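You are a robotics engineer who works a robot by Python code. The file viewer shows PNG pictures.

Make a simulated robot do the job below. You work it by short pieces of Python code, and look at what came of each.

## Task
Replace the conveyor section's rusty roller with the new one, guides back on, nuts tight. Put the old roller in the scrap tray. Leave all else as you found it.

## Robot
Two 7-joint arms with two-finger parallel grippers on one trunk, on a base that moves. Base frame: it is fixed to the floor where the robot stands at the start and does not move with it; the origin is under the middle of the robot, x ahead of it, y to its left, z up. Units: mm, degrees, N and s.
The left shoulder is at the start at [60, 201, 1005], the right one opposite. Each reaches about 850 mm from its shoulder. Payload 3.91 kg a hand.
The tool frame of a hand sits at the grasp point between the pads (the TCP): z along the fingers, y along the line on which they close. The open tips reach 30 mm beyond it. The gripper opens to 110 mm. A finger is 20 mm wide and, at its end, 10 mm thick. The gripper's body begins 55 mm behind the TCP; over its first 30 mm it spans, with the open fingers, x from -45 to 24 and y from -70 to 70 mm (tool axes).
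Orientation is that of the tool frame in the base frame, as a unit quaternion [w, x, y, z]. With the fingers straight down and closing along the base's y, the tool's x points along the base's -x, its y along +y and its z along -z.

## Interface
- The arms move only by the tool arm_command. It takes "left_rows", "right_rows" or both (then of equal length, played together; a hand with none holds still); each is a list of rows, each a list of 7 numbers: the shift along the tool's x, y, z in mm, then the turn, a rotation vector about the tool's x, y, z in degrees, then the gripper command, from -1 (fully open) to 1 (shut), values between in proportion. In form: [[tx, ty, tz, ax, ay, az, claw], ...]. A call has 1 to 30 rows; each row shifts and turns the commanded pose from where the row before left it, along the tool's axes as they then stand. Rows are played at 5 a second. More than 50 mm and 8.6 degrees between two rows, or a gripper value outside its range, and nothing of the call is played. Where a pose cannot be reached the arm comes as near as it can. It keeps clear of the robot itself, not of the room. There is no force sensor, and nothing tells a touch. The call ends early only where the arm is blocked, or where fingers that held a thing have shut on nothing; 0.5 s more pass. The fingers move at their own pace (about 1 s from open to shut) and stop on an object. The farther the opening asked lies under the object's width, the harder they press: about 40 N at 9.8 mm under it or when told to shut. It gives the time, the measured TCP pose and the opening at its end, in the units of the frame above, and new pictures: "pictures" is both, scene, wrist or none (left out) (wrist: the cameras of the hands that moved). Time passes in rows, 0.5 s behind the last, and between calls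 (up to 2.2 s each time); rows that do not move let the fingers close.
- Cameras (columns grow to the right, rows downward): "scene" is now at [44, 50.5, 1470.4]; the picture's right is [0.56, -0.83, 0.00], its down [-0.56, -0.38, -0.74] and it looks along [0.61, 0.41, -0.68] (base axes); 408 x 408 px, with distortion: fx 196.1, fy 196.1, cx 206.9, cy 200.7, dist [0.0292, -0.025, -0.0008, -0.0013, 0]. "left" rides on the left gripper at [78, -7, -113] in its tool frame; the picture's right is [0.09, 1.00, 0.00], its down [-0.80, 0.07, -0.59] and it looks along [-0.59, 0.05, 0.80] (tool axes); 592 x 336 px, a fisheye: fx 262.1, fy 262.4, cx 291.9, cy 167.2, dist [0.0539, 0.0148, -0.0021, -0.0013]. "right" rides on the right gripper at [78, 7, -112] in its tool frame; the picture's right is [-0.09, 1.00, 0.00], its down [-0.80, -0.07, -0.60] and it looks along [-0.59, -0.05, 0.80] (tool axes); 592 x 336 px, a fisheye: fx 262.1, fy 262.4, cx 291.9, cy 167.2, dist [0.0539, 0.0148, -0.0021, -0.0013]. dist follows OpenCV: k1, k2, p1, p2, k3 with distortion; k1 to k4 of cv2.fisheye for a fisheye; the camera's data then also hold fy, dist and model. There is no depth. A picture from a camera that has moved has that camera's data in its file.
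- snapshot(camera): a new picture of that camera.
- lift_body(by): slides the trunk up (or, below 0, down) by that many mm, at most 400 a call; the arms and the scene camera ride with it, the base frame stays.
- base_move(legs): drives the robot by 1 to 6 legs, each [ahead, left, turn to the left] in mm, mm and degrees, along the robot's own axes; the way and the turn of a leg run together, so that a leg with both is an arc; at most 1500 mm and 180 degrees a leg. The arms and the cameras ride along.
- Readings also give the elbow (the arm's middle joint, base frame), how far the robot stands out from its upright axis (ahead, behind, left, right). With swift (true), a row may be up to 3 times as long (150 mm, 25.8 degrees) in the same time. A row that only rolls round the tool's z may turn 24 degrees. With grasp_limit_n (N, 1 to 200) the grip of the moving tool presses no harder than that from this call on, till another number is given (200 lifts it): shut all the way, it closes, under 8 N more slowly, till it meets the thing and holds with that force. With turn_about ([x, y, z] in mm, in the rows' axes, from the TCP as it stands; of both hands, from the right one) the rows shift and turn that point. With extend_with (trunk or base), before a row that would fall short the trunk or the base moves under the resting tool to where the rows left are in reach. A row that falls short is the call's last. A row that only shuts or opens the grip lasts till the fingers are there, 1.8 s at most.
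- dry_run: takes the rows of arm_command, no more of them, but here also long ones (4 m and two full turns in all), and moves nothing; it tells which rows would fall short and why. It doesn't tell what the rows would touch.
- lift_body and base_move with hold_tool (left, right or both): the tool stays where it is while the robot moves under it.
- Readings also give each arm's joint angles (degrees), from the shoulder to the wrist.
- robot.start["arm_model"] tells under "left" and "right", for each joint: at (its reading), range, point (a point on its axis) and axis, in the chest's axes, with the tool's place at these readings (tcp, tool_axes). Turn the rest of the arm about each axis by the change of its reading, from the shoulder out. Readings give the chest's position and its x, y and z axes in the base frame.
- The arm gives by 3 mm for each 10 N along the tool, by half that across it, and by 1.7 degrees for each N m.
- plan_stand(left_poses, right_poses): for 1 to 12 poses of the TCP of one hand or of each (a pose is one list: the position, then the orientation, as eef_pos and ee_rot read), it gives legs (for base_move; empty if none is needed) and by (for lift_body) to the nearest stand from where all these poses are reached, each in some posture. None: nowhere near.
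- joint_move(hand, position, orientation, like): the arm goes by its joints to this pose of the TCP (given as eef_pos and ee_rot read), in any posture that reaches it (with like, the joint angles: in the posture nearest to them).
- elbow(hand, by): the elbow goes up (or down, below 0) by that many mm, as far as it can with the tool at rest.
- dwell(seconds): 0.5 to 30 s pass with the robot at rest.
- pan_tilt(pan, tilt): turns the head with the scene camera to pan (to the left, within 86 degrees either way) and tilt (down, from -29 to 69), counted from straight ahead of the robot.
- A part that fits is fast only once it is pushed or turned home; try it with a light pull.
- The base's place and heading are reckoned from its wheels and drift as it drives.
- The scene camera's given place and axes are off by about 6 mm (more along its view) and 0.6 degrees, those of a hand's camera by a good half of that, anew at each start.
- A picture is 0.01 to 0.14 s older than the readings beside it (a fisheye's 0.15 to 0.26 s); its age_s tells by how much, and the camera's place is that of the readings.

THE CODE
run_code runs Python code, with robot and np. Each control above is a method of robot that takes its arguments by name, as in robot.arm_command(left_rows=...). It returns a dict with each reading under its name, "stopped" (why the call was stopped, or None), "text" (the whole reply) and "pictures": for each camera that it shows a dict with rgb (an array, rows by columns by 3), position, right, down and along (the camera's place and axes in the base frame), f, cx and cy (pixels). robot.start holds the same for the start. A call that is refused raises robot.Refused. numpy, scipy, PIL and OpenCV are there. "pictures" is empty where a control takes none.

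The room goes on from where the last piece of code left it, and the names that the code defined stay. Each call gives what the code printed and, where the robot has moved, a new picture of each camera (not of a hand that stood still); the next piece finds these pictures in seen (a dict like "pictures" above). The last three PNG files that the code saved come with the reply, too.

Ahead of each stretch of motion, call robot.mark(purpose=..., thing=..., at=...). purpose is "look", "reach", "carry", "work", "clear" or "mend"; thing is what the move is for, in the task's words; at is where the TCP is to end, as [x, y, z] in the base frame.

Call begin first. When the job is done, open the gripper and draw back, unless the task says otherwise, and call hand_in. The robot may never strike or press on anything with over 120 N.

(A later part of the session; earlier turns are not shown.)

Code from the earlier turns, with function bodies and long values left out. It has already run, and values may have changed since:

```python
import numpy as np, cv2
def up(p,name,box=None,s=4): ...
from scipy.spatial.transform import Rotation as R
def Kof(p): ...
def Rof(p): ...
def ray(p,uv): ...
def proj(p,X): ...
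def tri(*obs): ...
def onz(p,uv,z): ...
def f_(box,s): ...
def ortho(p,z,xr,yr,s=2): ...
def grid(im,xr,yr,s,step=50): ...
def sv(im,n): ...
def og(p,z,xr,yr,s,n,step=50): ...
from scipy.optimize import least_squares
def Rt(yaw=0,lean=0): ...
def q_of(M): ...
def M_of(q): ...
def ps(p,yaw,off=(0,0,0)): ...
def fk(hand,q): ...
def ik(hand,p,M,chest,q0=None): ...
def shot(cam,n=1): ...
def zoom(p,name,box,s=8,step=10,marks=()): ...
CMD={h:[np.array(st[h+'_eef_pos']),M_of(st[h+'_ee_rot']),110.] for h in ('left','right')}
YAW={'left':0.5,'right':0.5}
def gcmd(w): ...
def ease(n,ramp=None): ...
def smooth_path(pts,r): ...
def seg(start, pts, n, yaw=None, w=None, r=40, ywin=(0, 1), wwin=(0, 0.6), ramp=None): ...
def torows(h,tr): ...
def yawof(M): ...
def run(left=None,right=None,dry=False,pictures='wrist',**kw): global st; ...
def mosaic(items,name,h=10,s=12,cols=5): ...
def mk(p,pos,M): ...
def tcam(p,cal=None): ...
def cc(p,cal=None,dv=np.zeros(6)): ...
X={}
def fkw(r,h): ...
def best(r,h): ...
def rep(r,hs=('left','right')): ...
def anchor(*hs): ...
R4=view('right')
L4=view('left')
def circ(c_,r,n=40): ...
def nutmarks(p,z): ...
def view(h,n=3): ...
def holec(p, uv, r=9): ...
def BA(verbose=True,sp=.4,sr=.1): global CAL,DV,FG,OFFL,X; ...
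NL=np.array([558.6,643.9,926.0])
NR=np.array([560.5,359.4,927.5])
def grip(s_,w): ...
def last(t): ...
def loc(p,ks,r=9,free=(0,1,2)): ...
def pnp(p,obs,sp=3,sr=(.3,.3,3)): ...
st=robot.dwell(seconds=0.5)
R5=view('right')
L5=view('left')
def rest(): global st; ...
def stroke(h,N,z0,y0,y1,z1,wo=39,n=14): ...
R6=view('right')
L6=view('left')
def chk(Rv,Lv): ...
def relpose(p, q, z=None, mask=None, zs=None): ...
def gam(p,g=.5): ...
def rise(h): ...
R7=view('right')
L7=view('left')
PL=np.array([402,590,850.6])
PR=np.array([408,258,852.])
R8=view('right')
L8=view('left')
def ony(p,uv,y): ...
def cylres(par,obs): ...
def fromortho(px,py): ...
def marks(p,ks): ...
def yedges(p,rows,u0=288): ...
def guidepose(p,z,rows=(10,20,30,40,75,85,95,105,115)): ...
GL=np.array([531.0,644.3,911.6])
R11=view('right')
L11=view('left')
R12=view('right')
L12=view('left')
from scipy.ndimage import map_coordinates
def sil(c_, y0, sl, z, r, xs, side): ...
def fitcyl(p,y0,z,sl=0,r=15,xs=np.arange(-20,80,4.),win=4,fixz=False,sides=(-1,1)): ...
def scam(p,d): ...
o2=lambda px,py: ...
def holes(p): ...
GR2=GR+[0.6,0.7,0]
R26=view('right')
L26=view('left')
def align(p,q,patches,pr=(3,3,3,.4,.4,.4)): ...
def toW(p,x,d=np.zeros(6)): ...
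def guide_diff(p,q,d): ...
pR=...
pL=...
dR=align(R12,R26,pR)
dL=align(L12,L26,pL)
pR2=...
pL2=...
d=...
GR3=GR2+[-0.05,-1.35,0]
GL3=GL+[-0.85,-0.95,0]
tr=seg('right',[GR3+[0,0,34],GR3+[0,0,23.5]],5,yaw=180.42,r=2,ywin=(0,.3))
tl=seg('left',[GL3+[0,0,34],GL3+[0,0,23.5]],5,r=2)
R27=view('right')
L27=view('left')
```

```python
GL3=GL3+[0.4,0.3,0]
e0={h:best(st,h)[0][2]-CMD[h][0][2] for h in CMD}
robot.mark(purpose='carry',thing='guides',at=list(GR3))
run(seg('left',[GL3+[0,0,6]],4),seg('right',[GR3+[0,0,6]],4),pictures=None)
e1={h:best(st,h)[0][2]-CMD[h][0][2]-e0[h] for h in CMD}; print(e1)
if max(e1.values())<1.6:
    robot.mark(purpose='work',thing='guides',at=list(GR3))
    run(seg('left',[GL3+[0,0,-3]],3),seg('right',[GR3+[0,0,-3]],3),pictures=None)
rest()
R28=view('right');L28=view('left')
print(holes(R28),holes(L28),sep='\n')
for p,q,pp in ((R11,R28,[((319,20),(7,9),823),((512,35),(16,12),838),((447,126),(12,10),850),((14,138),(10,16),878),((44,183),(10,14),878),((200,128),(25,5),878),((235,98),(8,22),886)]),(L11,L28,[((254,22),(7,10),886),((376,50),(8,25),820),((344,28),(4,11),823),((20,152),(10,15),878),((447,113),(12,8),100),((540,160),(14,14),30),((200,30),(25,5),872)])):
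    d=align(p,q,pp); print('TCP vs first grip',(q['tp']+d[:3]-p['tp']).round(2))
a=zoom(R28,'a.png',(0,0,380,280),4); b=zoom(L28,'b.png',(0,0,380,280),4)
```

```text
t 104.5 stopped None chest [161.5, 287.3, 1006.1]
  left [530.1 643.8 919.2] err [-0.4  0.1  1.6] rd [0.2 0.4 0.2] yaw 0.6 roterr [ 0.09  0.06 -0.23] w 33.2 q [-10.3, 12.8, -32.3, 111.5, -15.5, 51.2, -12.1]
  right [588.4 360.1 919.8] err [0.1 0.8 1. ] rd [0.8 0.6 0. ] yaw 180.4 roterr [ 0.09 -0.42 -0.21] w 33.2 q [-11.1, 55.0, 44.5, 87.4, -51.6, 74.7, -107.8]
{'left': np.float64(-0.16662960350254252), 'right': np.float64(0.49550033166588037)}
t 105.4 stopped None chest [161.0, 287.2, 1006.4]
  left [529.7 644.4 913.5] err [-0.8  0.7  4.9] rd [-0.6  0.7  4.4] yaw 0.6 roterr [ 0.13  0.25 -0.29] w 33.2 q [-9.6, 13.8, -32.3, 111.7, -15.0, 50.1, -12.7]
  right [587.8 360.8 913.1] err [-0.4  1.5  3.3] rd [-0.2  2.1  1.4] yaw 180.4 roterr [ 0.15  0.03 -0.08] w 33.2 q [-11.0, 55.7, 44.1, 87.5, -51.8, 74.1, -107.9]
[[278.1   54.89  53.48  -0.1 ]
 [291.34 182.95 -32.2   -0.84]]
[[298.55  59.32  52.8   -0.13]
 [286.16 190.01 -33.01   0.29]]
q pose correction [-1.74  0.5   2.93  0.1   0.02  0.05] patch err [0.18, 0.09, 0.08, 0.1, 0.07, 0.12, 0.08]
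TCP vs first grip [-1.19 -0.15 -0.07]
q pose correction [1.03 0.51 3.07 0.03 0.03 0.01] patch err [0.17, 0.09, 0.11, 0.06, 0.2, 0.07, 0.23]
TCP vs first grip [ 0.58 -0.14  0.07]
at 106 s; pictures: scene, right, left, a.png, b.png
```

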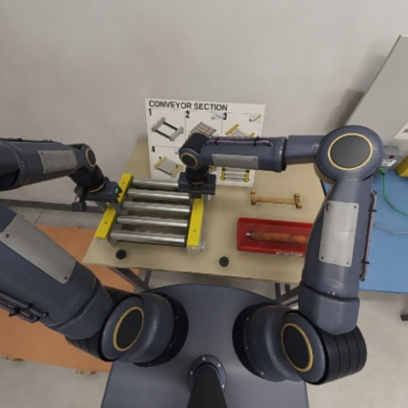

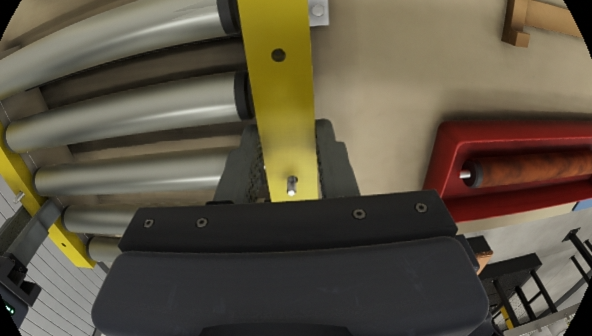

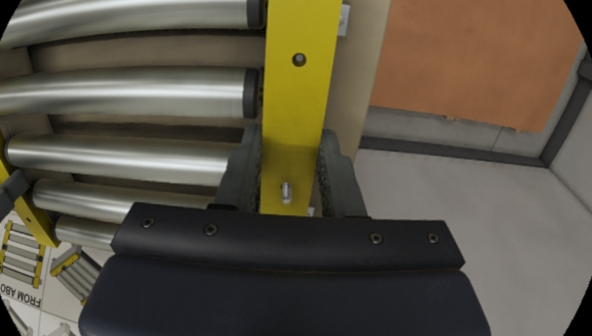

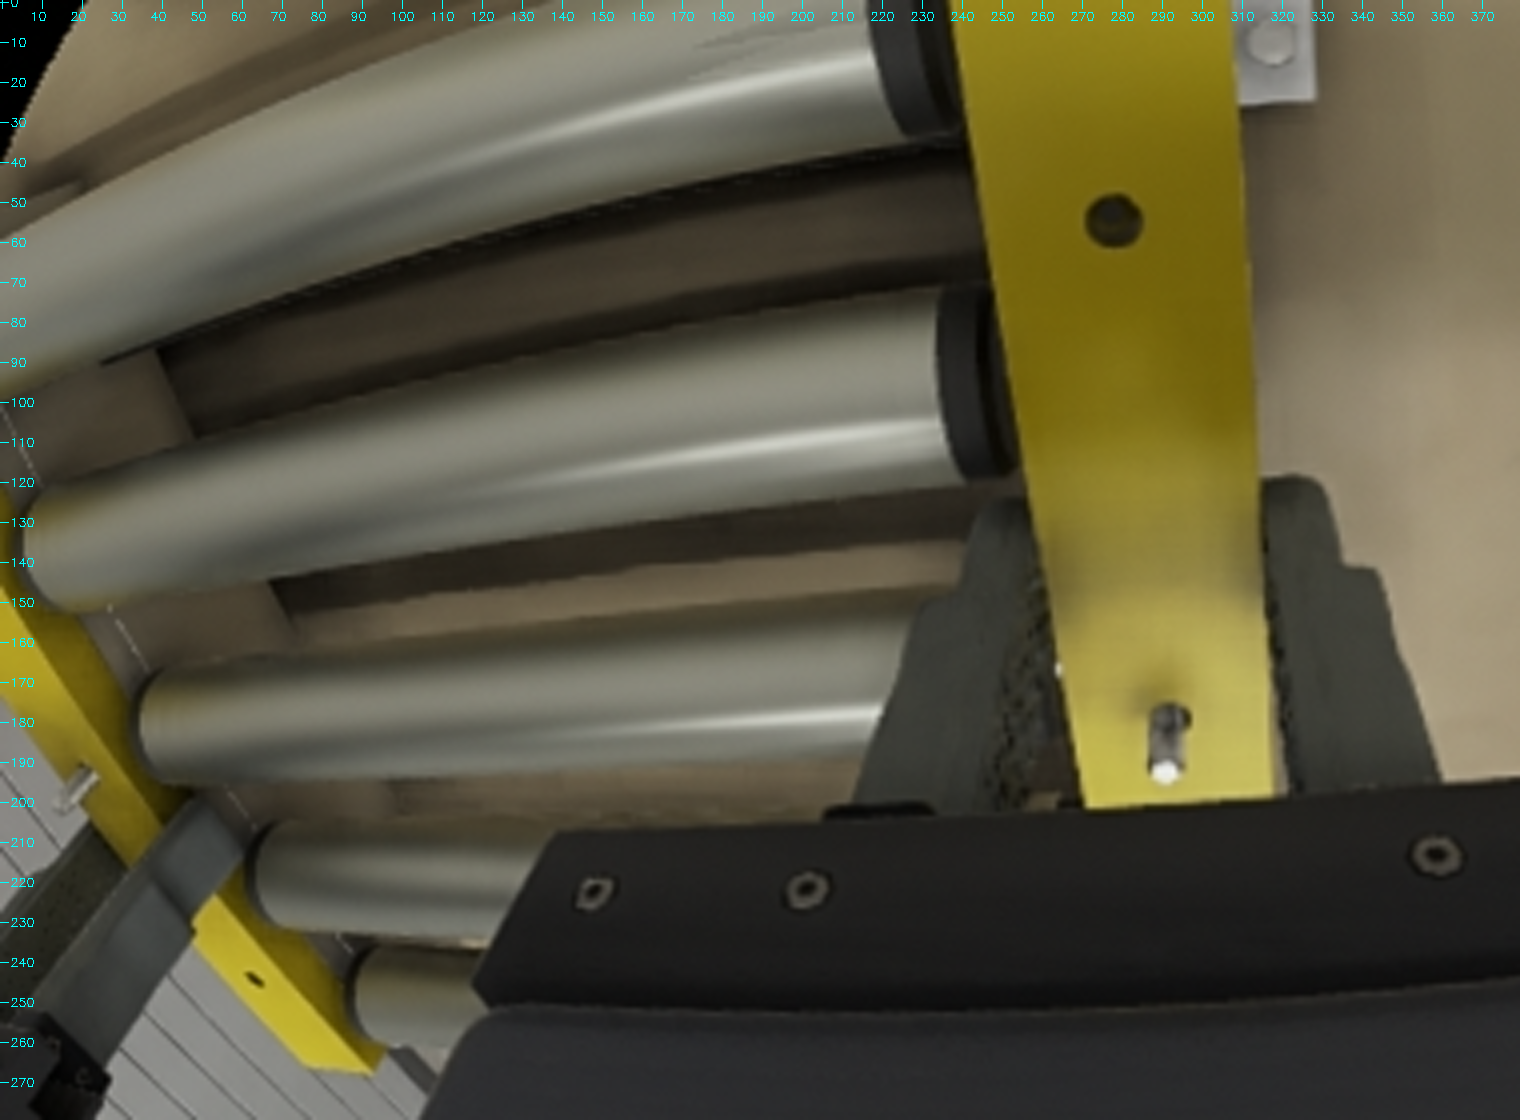

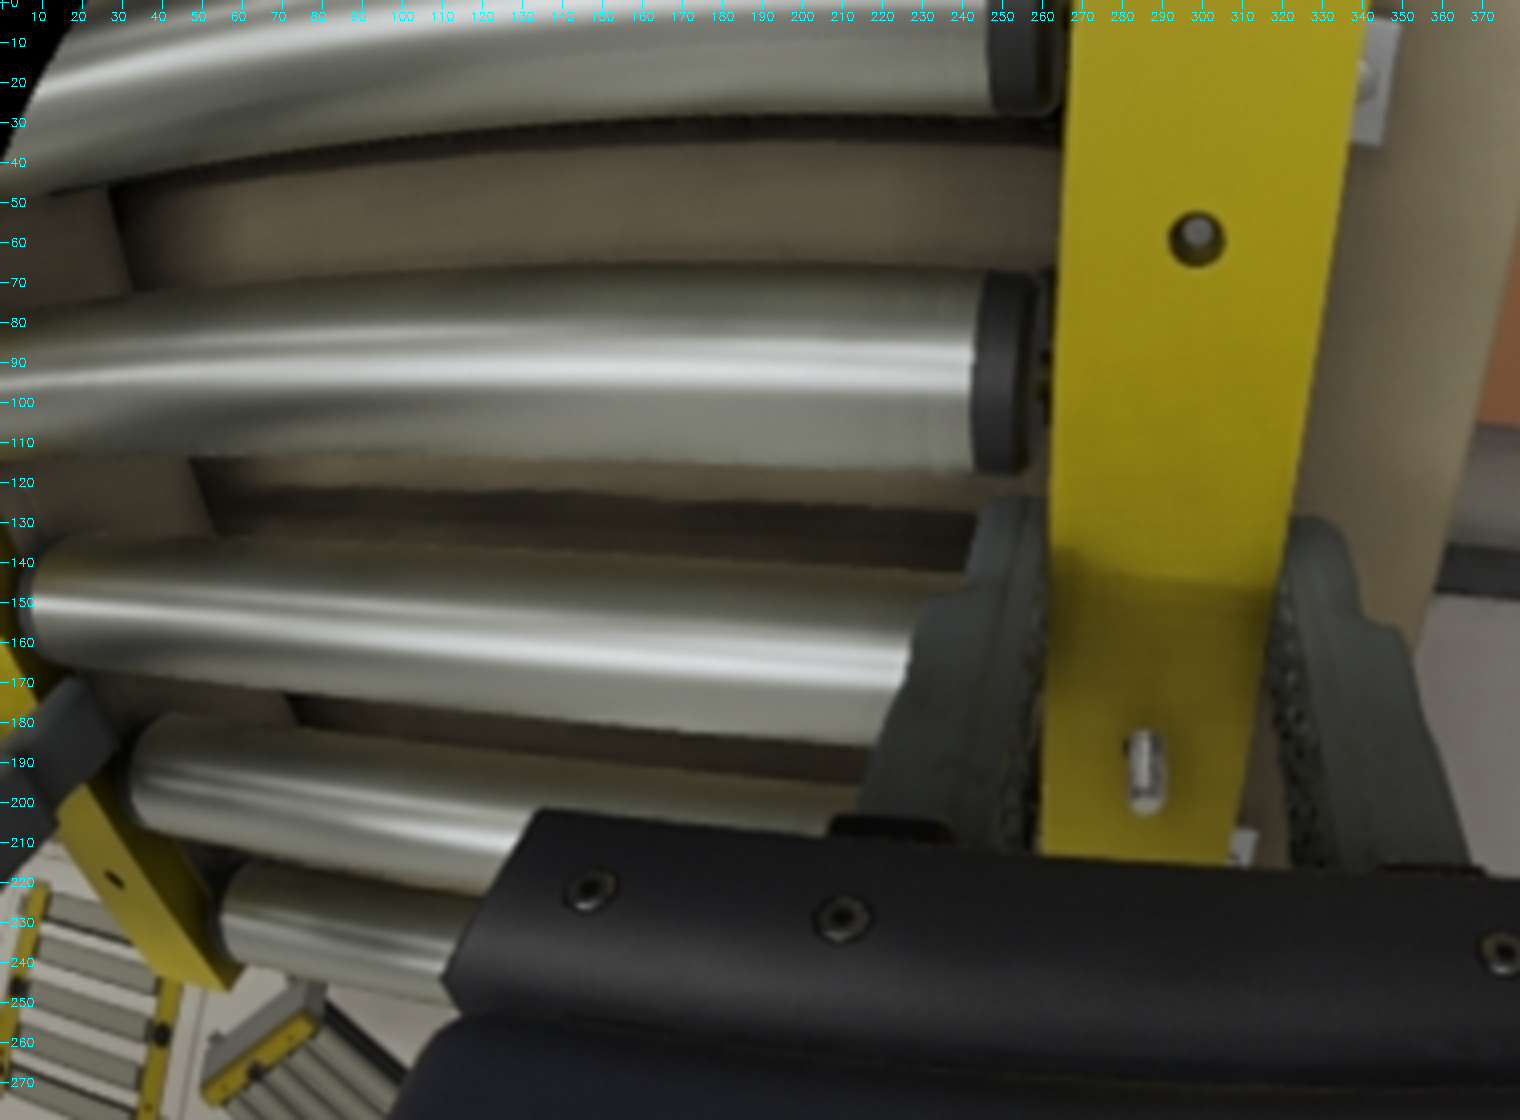

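```python
robot.mark(purpose='clear',thing='guides',at=list(GR3))
run([(GL3,0.55,48)],[(GR3+[-.5,0,0],180.42,48)],pictures=None)
PL2=PL+[-0.6,-0.5,2.3];PR2=PR+[0.6,0.4,2.2]
robot.mark(purpose='reach',thing='nuts',at=list(PR2))
tl=seg('left',[[GL3[0],GL3[1],958],[PL2[0],PL2[1],958],PL2],13,yaw=0,r=[(28,40),(40,30)])
tr=seg('right',[[GR3[0],GR3[1],968],[PR2[0],PR2[1],962],PR2],13,yaw=180,r=[(24,35),(60,70)])
run(tl,tr); rest()
R29=view('right');L29=view('left')
def darkc(p,uv,r=8):
    g=cv2.GaussianBlur(p['rgb'].astype(np.float32).mean(2),(0,0),.6)
    for _ in range(3):
        u,v=int(round(uv[0])),int(round(uv[1])); t=g[v-r:v+r+1,u-r:u+r+1]; yy,xx=np.mgrid[-r:r+1,-r:r+1]; rr=np.hypot(xx,yy)
        bg=np.median(t[(rr>r-1)]); lo=np.percentile(t,8); m=np.clip(((bg-t)/(bg-lo)-.25)/.5,0,1)*(rr<r); uv=(u+(m*xx).sum()/m.sum(),v+(m*yy).sum()/m.sum())
    return np.round(uv,2)
for n,p in (('R7',R7),('R8',R8),('R29',R29)): q=darkc(p,(288,145)); print(n,q,onz(tcam(p),q,16.4))
for n,p in (('L7',L7),('L8',L8),('L29',L29)): q=darkc(p,(289.6,151)); print(n,q,onz(tcam(p),q,16.9))
mosaic([('R',gam(R29,.7),(288,145)),('L',gam(L29,.7),(289.6,150.6))],'c.png',cols=2,h=50,s=4)
```

```text
t 106.6 stopped None chest [161.2, 287.7, 1004.8]
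  left [530.5 644.3 913. ] err [-0.1  0.6  1.4] rd [-0.3  0.2  1.5] yaw 0.6 roterr [ 0.02  0.2  -0.28] w 48.6 q [-9.6, 13.7, -32.2, 111.6, -14.9, 50.2, -12.7]
  right [588.  360.  912.8] err [ 0.2  0.7 -0. ] rd [ 0.6 -0.6  0. ] yaw 180.4 roterr [ 0.13  0.06 -0.07] w 48.1 q [-11.0, 55.6, 44.1, 87.5, -51.7, 74.2, -108.0]
t 110.4 stopped None chest [160.5, 287.5, 1005.0]
  left [399.9 590.8 854.8] err [-1.5  1.3  1.9] rd [-0.7  0.5  2.3] yaw 0.0 roterr [ 0.07  0.11 -0.1 ] w 48.6 q [-10.6, 2.8, -33.7, 141.6, -32.8, 32.4, 3.8]
  right [409.  259.5 853.9] err [ 0.4  1.1 -0.3] rd [ 0.4 -0.1 -0.2] yaw 180.0 roterr [ 0.13 -0.02 -0.04] w 48.1 q [-6.1, 39.5, 43.9, 133.0, -56.3, 50.3, -83.3]
R7 [287.79 144.61] [ 0.4 -0.1 16.4]
R8 [287.78 144.72] [ 0.3 -0.1 16.4]
R29 [287.1  146.53] [-0.9 -0.6 16.4]
L7 [289.72 151.  ] [-0.3 -0.  16.9]
L8 [289.6  151.32] [-0.5 -0.1 16.9]
L29 [287.59 152.27] [-1.2 -1.2 16.9]
at 111 s; pictures: scene, right, left, c.png
```

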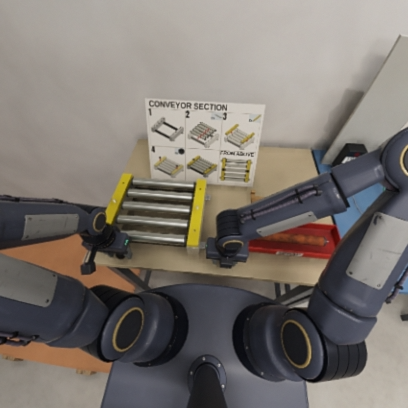

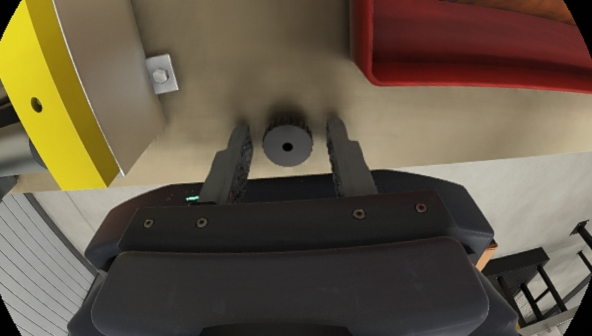

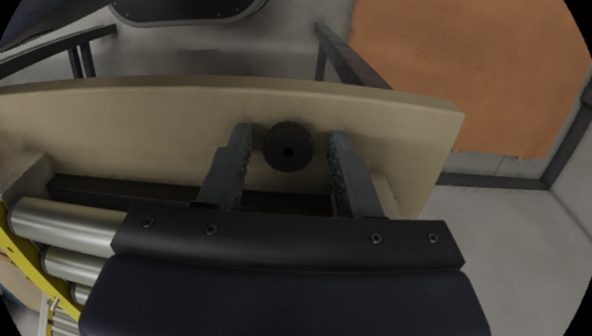

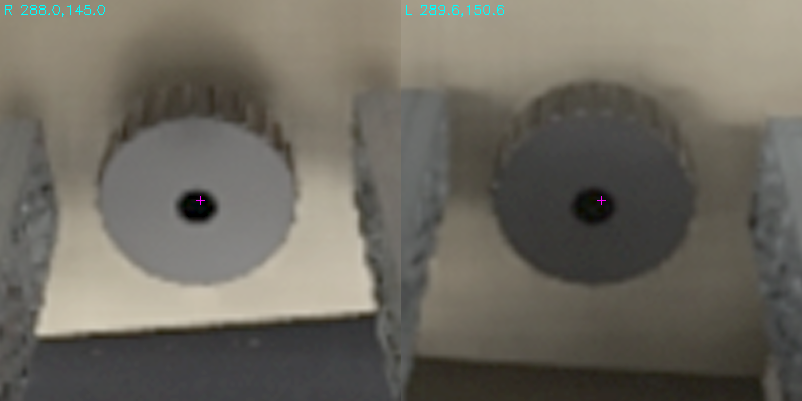

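```python
PL3=PL2+[.9,-1.15,0];PR3=PR2+[-1.1,.5,0]
robot.mark(purpose='reach',thing='nuts',at=list(PR3))
run([(PL3,0,40),(PL3,0,0)],[(PR3,180,40),(PR3,180,0)],pictures=None)
NL2=NL+[-.2,-.7,0];NR2=NR+[-.2,-.4,0]
robot.mark(purpose='carry',thing='nuts',at=list(NR2+[0,0,3]))
tl=seg('left',[[PL3[0],PL3[1],NL[2]+42],NL2+[0,0,42],NL2+[0,0,21]],28,yaw=160,r=[(35,40),(25,18)],ywin=(.22,.98),ramp=2.5)
tr=seg('right',[[PR3[0],PR3[1],NR[2]+42],NR2+[0,0,42],NR2+[0,0,21]],28,yaw=202,r=[(70,65),(25,18)],ywin=(.22,.98),ramp=2.5)
print(max(abs(np.diff([e[1] for e in tl]))))
run(tl,tr); rest()
R30=view('right');L30=view('left')
for p,uv,z in ((R30,(288,145),16.4),(L30,(289.6,151),16.9)): q=darkc(p,uv); print(q,onz(tcam(p),q,z))
sv(cv2.resize(np.vstack([R7['rgb'][:280],R30['rgb'][:280]]),None,fx=2.4,fy=2.4,interpolation=cv2.INTER_CUBIC),'a.png')
sv(cv2.resize(np.vstack([L7['rgb'][:280],L30['rgb'][:280]]),None,fx=2.4,fy=2.4,interpolation=cv2.INTER_CUBIC),'b.png')
```

```text
t 112.0 stopped None chest [160.4, 287.5, 1005.0]
  left [401.  590.6 855.4] err [-1.3  2.2  2.5] rd [-1.3  1.9  2.1] yaw 0.0 roterr [ 0.1   0.21 -0.07] w 29.1 q [-10.8, 2.9, -33.5, 141.3, -32.6, 32.8, 4.0]
  right [408.4 259.9 853.7] err [ 0.9  1.  -0.5] rd [ 1.4  0.6 -0.6] yaw 180.0 roterr [ 0.02  0.1  -0.01] w 28.7 q [-6.2, 39.6, 43.9, 133.0, -56.2, 50.4, -83.3]
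8.22368421052633
t 118.7 stopped None chest [161.2, 287.8, 1004.9]
  left [558.5 643.9 947.2] err [0.1 0.7 0.2] rd [ 0.2  0.6 -0.8] yaw 160.0 roterr [-0.18  0.06 -0.33] w 29.1 q [-5.1, 13.5, -23.7, 103.9, -15.9, 58.4, 149.2]
  right [559.8 360.1 948.5] err [-0.3  1.1 -0. ] rd [0.3 0.9 0.6] yaw 202.0 roterr [ 0.03 -0.27 -0.18] w 28.7 q [-10.2, 52.3, 50.3, 90.6, -51.1, 78.5, -125.4]
[287.78 145.06] [ 0.1 -0.1 16.4]
[289.77 150.17] [ 0.3 -0.  16.9]
at 119 s; pictures: scene, right, left, a.png, b.png
```

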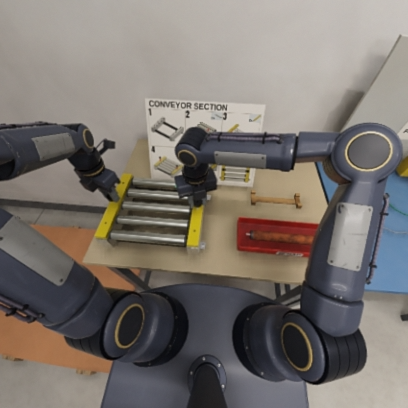

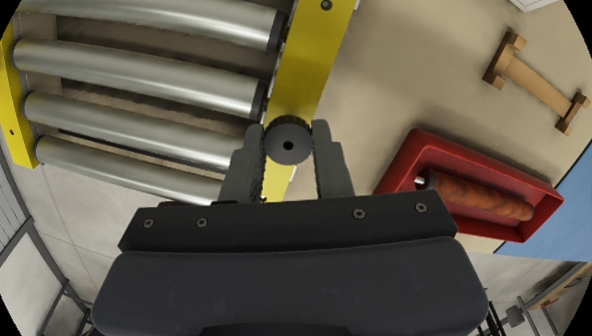

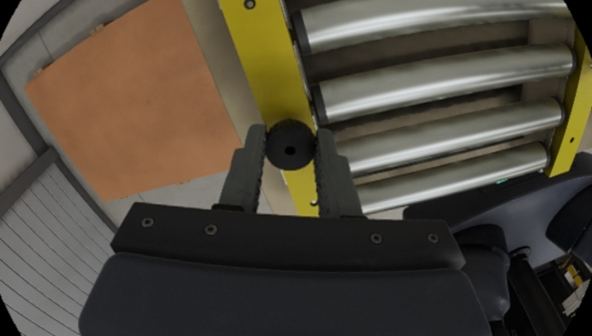

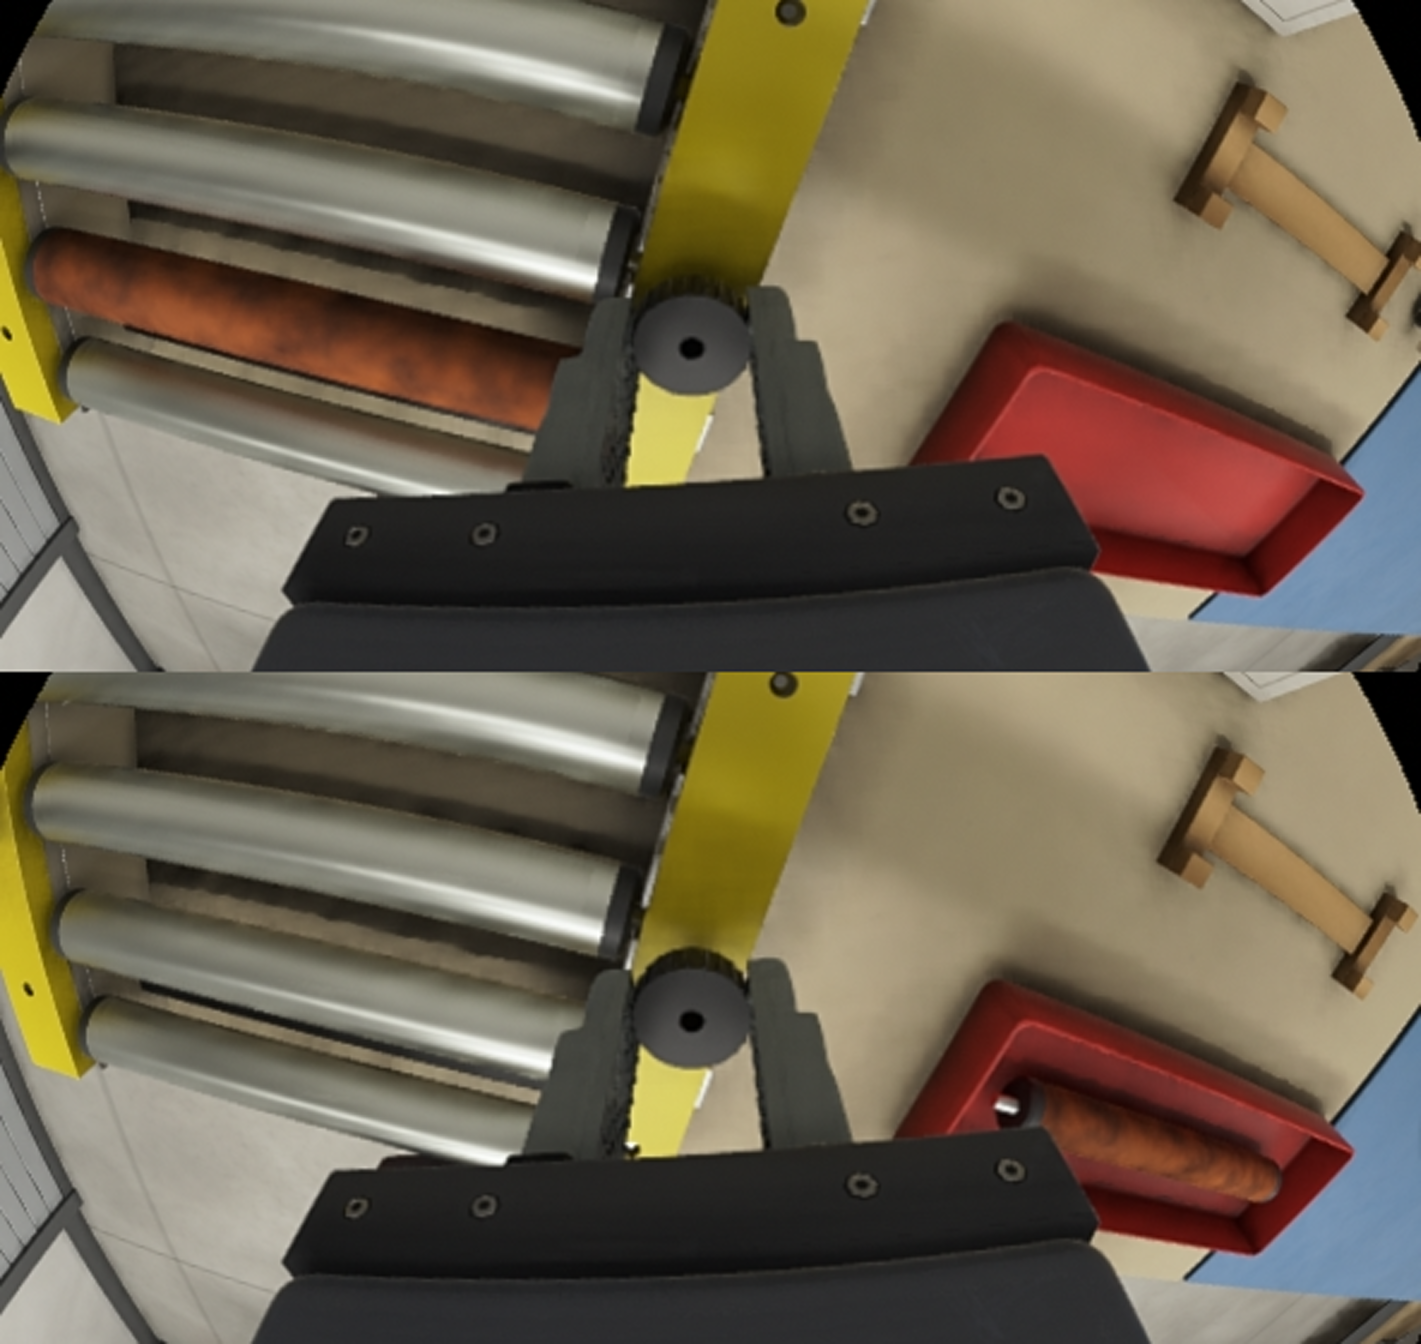

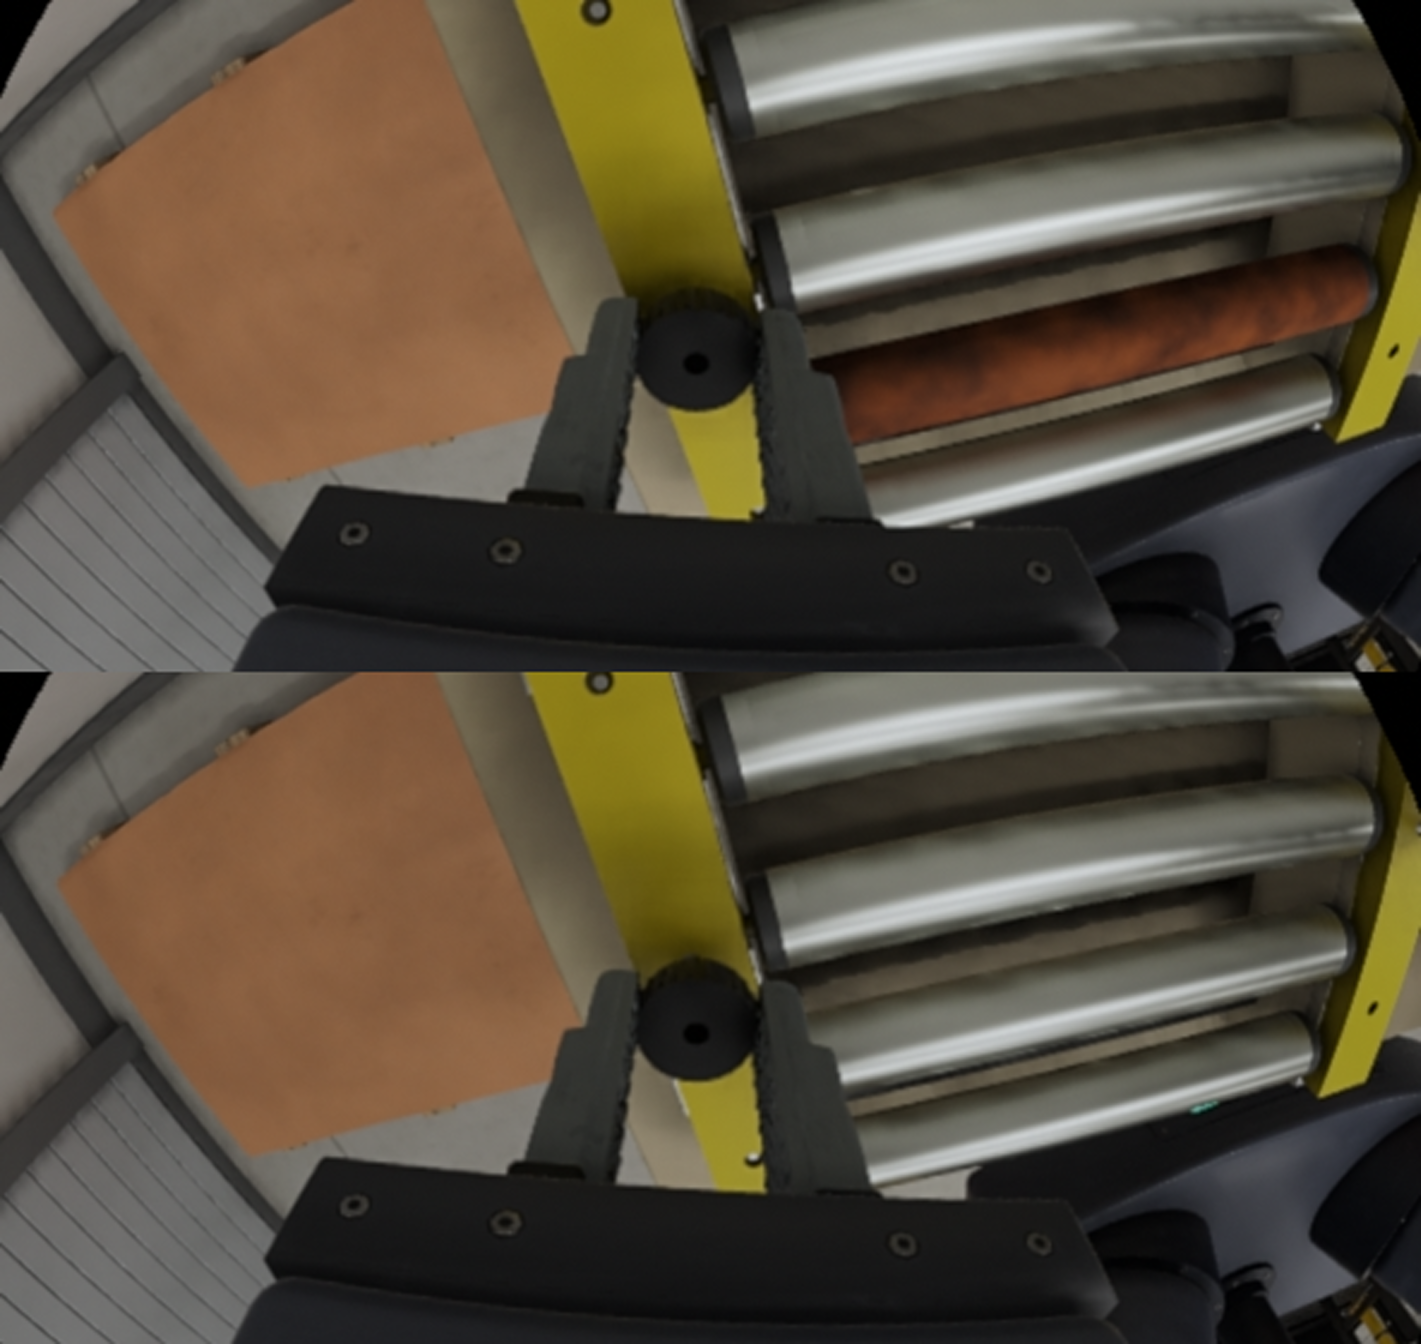

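```python
nR=[((269,35),(4,12),888),((252,108),(4,10),887),((524,45),(11,10),843),((505,86),(8,8),843),((535,9),(12,6),822),((560,204),(8,8),858),((520,243),(8,7),858),((28,222),(12,10),30),((25,170),(6,6),893),((200,42),(25,5),877),((150,106),(25,5),881),((330,6),(3,3),891)]
nL=[((309,38),(4,12),887),((327,112),(4,10),886),((249,5),(3,3),890),((35,76),(14,14),100),((50,157),(12,12),30),((96,30),(9,7),100),((200,60),(12,20),819),((400,42),(25,6),876),((420,112),(25,7),880),((183,183),(10,6),100),((560,180),(6,6),892)]
for p,q,pp,uv,z in ((R7,R30,nR,(288,145),16.4),(L7,L30,nL,(289.6,151),16.9)):
    d=align(p,q,pp,pr=(3,3,3,.25,.25,.25))
    n0=onz(tcam(p),darkc(p,uv),z)+[0,0,14]; n1=onz(tcam(q),darkc(q,uv),z)+[0,0,18]
    print('nut now minus nut on stud',(toW(q,n1,d)-toW(p,n0)).round(2),'rot',(np.degrees(R.from_matrix(q['tM']@p['tM'].T).as_rotvec())+d[3:]).round(2))
```

```text
q pose correction [ 0.54  0.61 -0.71 -0.13  0.14 -0.01] patch err [0.38, 0.27, 0.12, 0.13, 0.22, 0.08, 0.07, 0.1, 0.21, 0.56, 0.4, 0.54]
nut now minus nut on stud [0.15 0.1  8.99] rot [ 0.01 -0.16 -0.15]
q pose correction [ 0.17 -0.52 -1.44 -0.   -0.09  0.02] patch err [0.09, 0.1, 0.41, 0.12, 0.13, 0.11, 0.21, 0.24, 0.45, 0.23, 0.11]
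nut now minus nut on stud [ 0.53 -1.42  8.26] rot [ 0.04  0.01 -0.02]
at 119 s; pictures: none, as the robot has not moved
```

```python
NL3=NL2+[-.4,1.3,0];NR3=NR2+[-.3,.1,0]
e0={h:best(st,h)[0][2]-CMD[h][0][2] for h in CMD}
robot.mark(purpose='carry',thing='nuts',at=list(NR3+[0,0,3]))
run(seg('left',[NL3+[0,0,19],NL3+[0,0,10]],4,r=1.5),seg('right',[NR3+[0,0,19],NR3+[0,0,10]],4,r=1.5),pictures=None)
e1={h:best(st,h)[0][2]-CMD[h][0][2]-e0[h] for h in CMD}; print(e1)
if max(e1.values())<2.2:
    run(seg('left',[NL3+[0,0,1.5]],3),seg('right',[NR3+[0,0,1.5]],3),pictures=None)
rest()
R31=view('right');L31=view('left')
def nutstate(Rv,Lv):
  for p,q,pp,uv,z in ((R7,Rv,nR,(288,145),16.4),(L7,Lv,nL,(289.6,151),16.9)):
    d=align(p,q,pp,pr=(3,3,3,.25,.25,.25))
    n0=onz(tcam(p),darkc(p,uv),z); n1=onz(tcam(q),darkc(q,uv),z)
    print(n1,'nut now minus nut at +7',(toW(q,n1,d)-toW(p,n0)).round(2),'rot',(np.degrees(R.from_matrix(q['tM']@p['tM'].T).as_rotvec())+d[3:]).round(2))
  mosaic([('R',gam(Rv,.6),(288,145)),('L',gam(Lv,.6),(289.6,150.6))],'c.png',cols=2,h=40,s=6)
nutstate(R31,L31)
```

```text
t 120.3 stopped None chest [160.8, 287.6, 1005.2]
  left [558.2 644.7 937.8] err [0.2 0.2 1.8] rd [ 0.7 -0.3  2.1] yaw 160.0 roterr [-0.1  -0.24 -0.26] w 29.1 q [-4.5, 14.4, -24.0, 104.8, -15.7, 56.2, 148.8]
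  right [559.5 359.5 941.7] err [-0.3  0.4  4.2] rd [0.  0.4 4.7] yaw 202.0 roterr [ 0.14 -0.4  -0.11] w 28.7 q [-9.9, 52.7, 49.9, 91.3, -51.6, 77.4, -125.2]
{'left': np.float64(1.998545186434626), 'right': np.float64(4.18617385257312)}
q pose correction [ 1.06 -0.45  3.95 -0.05  0.21 -0.03] patch err [0.27, 0.19, 0.11, 0.11, 0.19, 0.08, 0.07, 0.11, 0.17, 0.46, 0.27, 0.44]
[ 0.1 -0.1 16.4] nut now minus nut at +7 [ 0.36 -0.8   6.65] rot [ 0.22 -0.29 -0.12]
q pose correction [ 0.43 -0.77 -0.38 -0.04  0.01 -0.04] patch err [0.07, 0.08, 0.3, 0.11, 0.11, 0.14, 0.14, 0.36, 0.4, 0.13, 0.08]
[ 0.3 -0.  16.9] nut now minus nut at +7 [ 0.47 -0.35  2.32] rot [ 0.09 -0.24 -0.05]
at 121 s; pictures: scene, right, left, c.png
```

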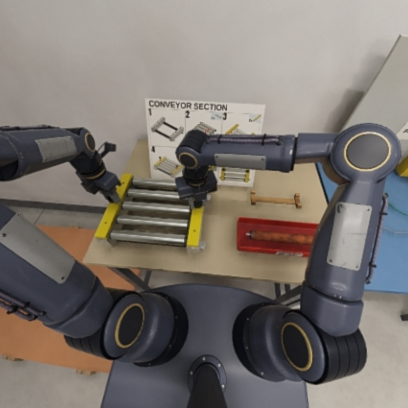

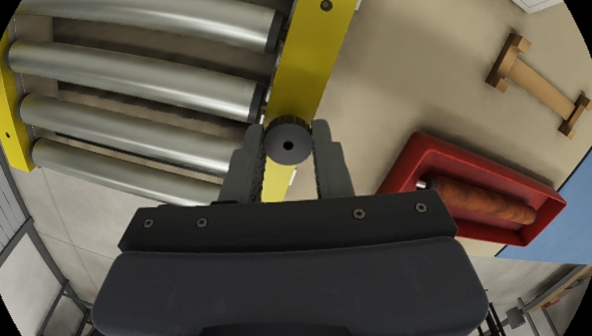

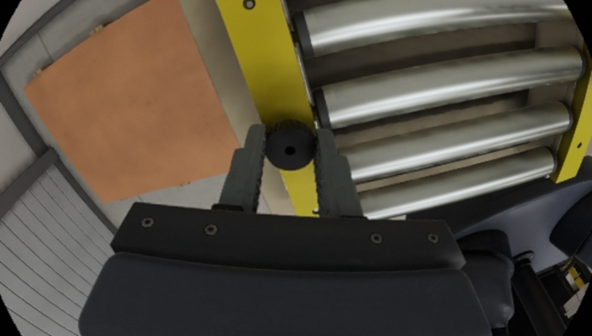

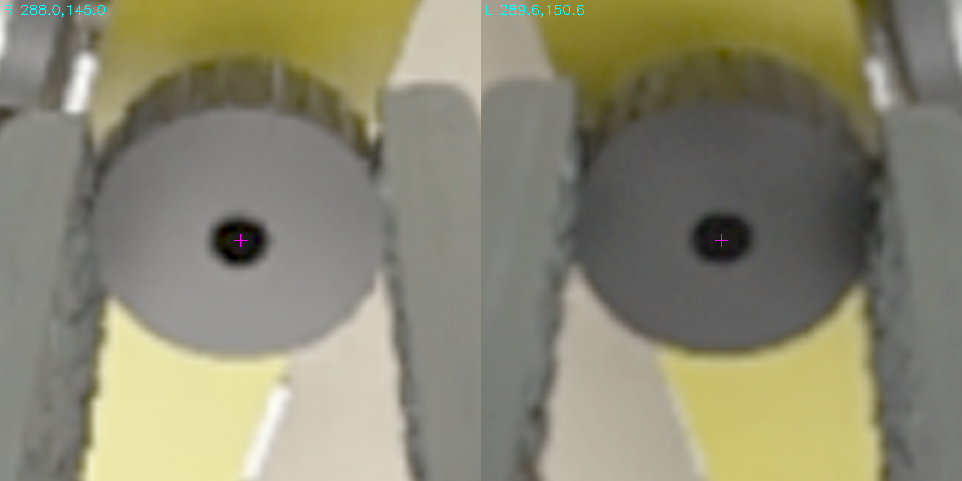

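```python
NR3=NR3+[-.55,1.15,0]
robot.mark(purpose='mend',thing='nut',at=list(NR3+[0,0,10]))
run(right=[(NR3+[.3,-.7,13.5],202,0),(NR3+[0,0,14],202,0),(NR3+[0,0,13],202,0),(NR3+[0,0,11],202,0),(NR3+[0,0,10],202,0)],pictures=None)
rest();R32=view('right');nutstate(R32,L31)
```

```text
t 122.1 stopped None chest [162.2, 287.9, 1004.9]
  right [559.1 360.5 937. ] err [-0.1  0.3 -0.5] rd [-0.2 -0.4 -0.6] yaw 202.0 roterr [ 0.01 -0.21 -0.1 ] w 28.7 q [-10.2, 53.0, 49.5, 91.6, -51.8, 77.0, -124.8]
q pose correction [ 0.66 -0.21 -0.69 -0.08  0.14 -0.03] patch err [0.24, 0.22, 0.13, 0.14, 0.18, 0.08, 0.07, 0.12, 0.17, 0.38, 0.2, 0.52]
[ 0.1 -0.1 16.4] nut now minus nut at +7 [-0.62  0.53  2.01] rot [ 0.03 -0.15 -0.13]
q pose correction [ 0.43 -0.77 -0.38 -0.04  0.01 -0.04] patch err [0.07, 0.08, 0.3, 0.11, 0.11, 0.14, 0.14, 0.36, 0.4, 0.13, 0.08]
[ 0.3 -0.  16.9] nut now minus nut at +7 [ 0.47 -0.35  2.32] rot [ 0.09 -0.24 -0.05]
at 123 s; pictures: scene, right, c.png
```

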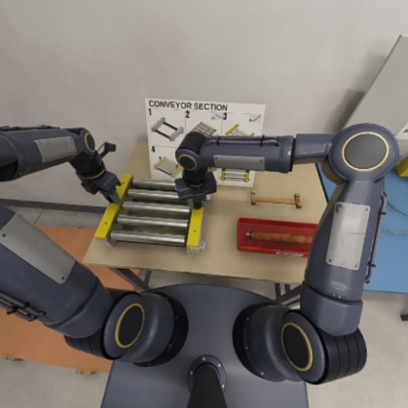

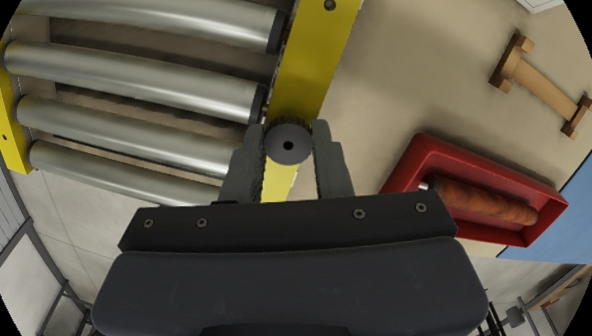

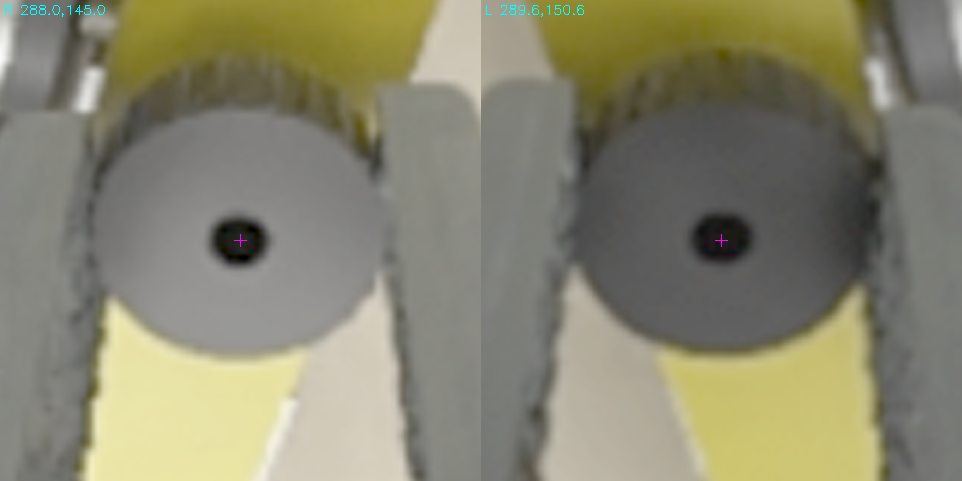

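```python
NL3=NL3+[-.2,.3,0]
robot.mark(purpose='work',thing='nuts',at=list(NR3+[0,0,2]))
tl=seg('left',[NL3+[0,0,2]],3);tr=seg('right',[NR3+[0,0,2]],3)
tl+=seg(last(tl),[NL3+[0,0,1.3]],15,yaw=-130,ramp=2);tr+=seg(last(tr),[NR3+[0,0,1.3]],15,yaw=-88,ramp=2)
run(tl,tr,pictures=None); rest(); rep(st)
R33=view('right');L33=view('left')
def nutpic(*ps_): mosaic([('',gam(p,.6),darkc(p,(288,146) if p['hand']=='right' else (289.6,150.6)) if 0 else ((288,145.5) if p['hand']=='right' else (289.6,150.4))) for p in ps_],'c.png',cols=len(ps_)//2,h=9,s=14)
nutpic(R4,R5,R6,R33,L4,L5,L6,L33)
```

```text
t 126.6 stopped None chest [162.0, 286.7, 1004.6]
  left [559.4 644.3 931.9] err [ 1.6 -0.5  4.6] rd [ 0.7 -0.9  3.8] yaw -130.0 roterr [0.03 0.13 0.13] w 29.1 q [28.3, 14.5, 14.5, 104.8, -27.1, 59.0, -131.1]
  right [560.7 360.2 931.2] err [ 1.5 -0.   2.4] rd [ 1.5 -0.2  2.1] yaw -88.0 roterr [-0.05  0.01 -0.01] w 28.7 q [-50.6, 43.5, -13.3, 91.4, -7.3, 59.1, 132.8]
t 127.1 stopped None chest [162.1, 286.7, 1004.6]
  left [559.4 644.3 931.9] err [ 1.6 -0.5  4.6] rd [ 0.7 -0.9  3.8] yaw -130.0 roterr [0.03 0.13 0.13] w 29.1 q [28.3, 14.5, 14.5, 104.8, -27.1, 59.0, -131.1]
  right [560.6 360.4 931.2] err [1.4 0.1 2.4] rd [ 1.5 -0.2  2.1] yaw -88.0 roterr [-0.06  0.   -0.17] w 28.7 q [-50.6, 43.5, -13.3, 91.4, -7.2, 59.1, 132.9]
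at 127 s; pictures: scene, right, left, c.png
```

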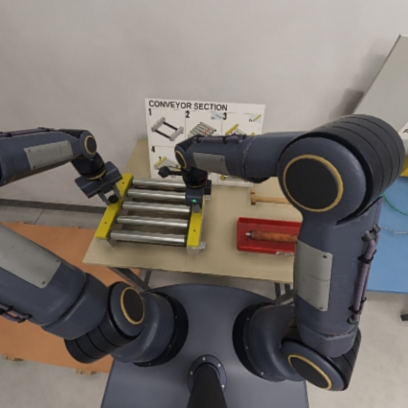

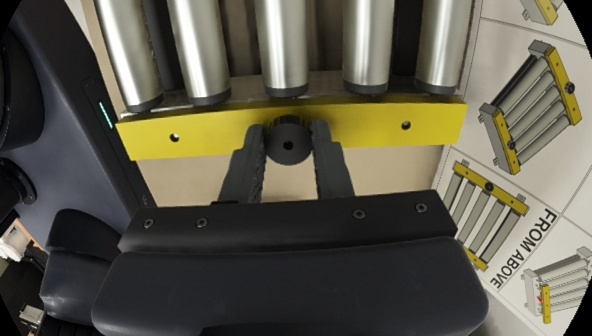

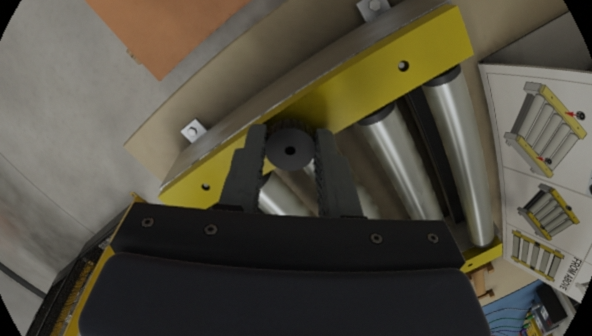

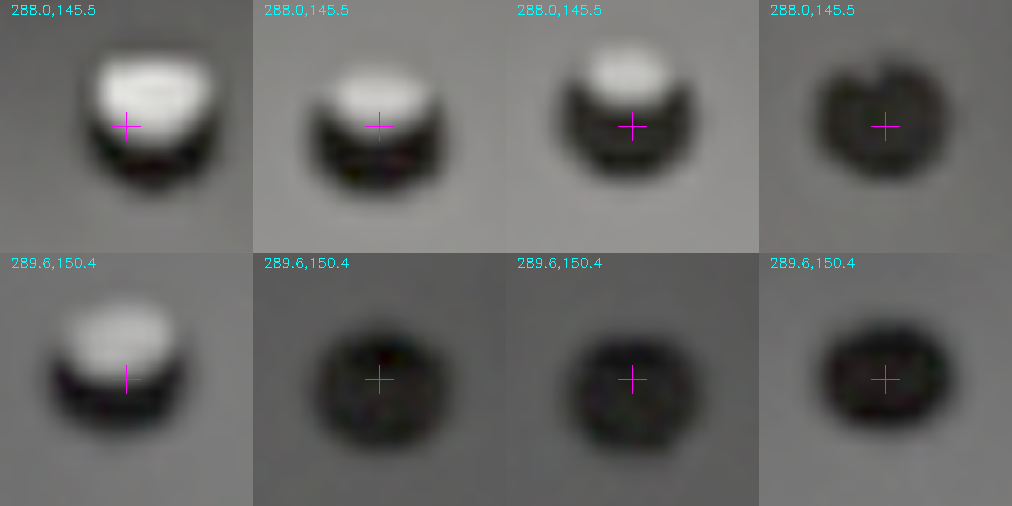

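```python
def nuth(p):
    k='R' if p['hand']=='right' else 'L'; of=OFFL*(k=='L'); ob={}
    for n in ('pin%sf'%k,'pin%sb'%k):
        uv=proj(cc(p),X[n]+of)
        if 9<uv[1]<195: ob[n]=holec(p,holec(p,uv,9),8)
    d=pnp(p,ob,sp=4,sr=(.1,.1,.5)); o,dr=ray(cc(p,None,d),darkc(p,(288,145.5) if k=='R' else (289.6,150.4)))
    print(k,'TCP z above first grip %.2f'%(p['tp'][2]+d[2]-(NR if k=='R' else NL)[2]),'TCP xy - stud',(p['tp']+d[:3]-X['nut'+k]-of)[:2].round(2),'yaw lag %.2f'%(d[5]+np.degrees(R.from_matrix(p['tM']@p['cmd'][1].T).as_rotvec())[2]))
nuth(R4);nuth(R33);nuth(L33)
```

```text
pose diff [-0.6   0.1  -0.05  0.    0.    0.04] res [ 0.  0. -0. -0.]
R TCP z above first grip -0.55 TCP xy - stud [-1.19  0.39] yaw lag 0.13
pose diff [ 1.42 -0.16  2.81 -0.   -0.    0.  ] res [-0.  0.  0.  0.]
R TCP z above first grip 4.11 TCP xy - stud [0.58 0.67] yaw lag -0.17
pose diff [ 0.68 -0.29  4.95 -0.   -0.   -0.17] res [-0.  0.  0.  0.]
L TCP z above first grip 6.25 TCP xy - stud [-0.01  0.88] yaw lag -0.04
at 127 s; pictures: none, as the robot has not moved
```

```python
NL3=NL3+[0,-.4,0];NR3=NR3+[0,-.3,0]
def tstroke(h,N,z0,y0,y1,press=1.5,adv=.9,n=14):
    t=[(N+[0,0,z0],YAW[h],39)]; t+=seg(last(t),[],14,yaw=y0,ramp=1.5); t+=grip(last(t),0)
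    t+=seg((N+[0,0,z0-press],y0,0),[N+[0,0,z0-press-adv]],n,yaw=y1,ramp=1.5); return t
robot.mark(purpose='work',thing='nuts',at=list(NR3+[0,0,2]))
run(tstroke('left',NL3,3.9,160,-130,2),tstroke('right',NR3,3.6,202,-88),pictures=None); rest()
R34=view('right');L34=view('left');nuth(R34);nuth(L34)
print(darkc(R34,(288,145.5)),darkc(L34,(289.6,150.4)))
nutpic(R4,R33,R34,L4,L33,L34)
```

```text
t 134.5 stopped None chest [161.8, 286.9, 1005.1]
  left [558.3 643.3 929. ] err [ 0.5 -1.1  2. ] rd [-0.2 -1.2  2.6] yaw -130.0 roterr [-0.16  0.03 -0.3 ] w 29.5 q [28.3, 14.7, 14.4, 105.4, -27.3, 58.2, -131.2]
  right [560.5 360.3 930.1] err [1.3 0.4 1.4] rd [1.2 0.8 2.8] yaw -88.0 roterr [-0.08 -0.07 -0.39] w 29.5 q [-50.1, 43.6, -12.7, 91.6, -7.8, 58.8, 133.6]
pose diff [ 1.4   0.13  1.41  0.   -0.    0.05] res [-0.  0.  0. -0.]
R TCP z above first grip 2.61 TCP xy - stud [0.56 0.67] yaw lag -0.40
pose diff [-0.33 -0.9   1.9  -0.   -0.   -0.08] res [-0.  0.  0.  0.]
L TCP z above first grip 2.90 TCP xy - stud [-1.02 -0.13] yaw lag -0.52
[287.95 145.57] [289.77 150.4 ]
at 135 s; pictures: scene, left, c.png
```

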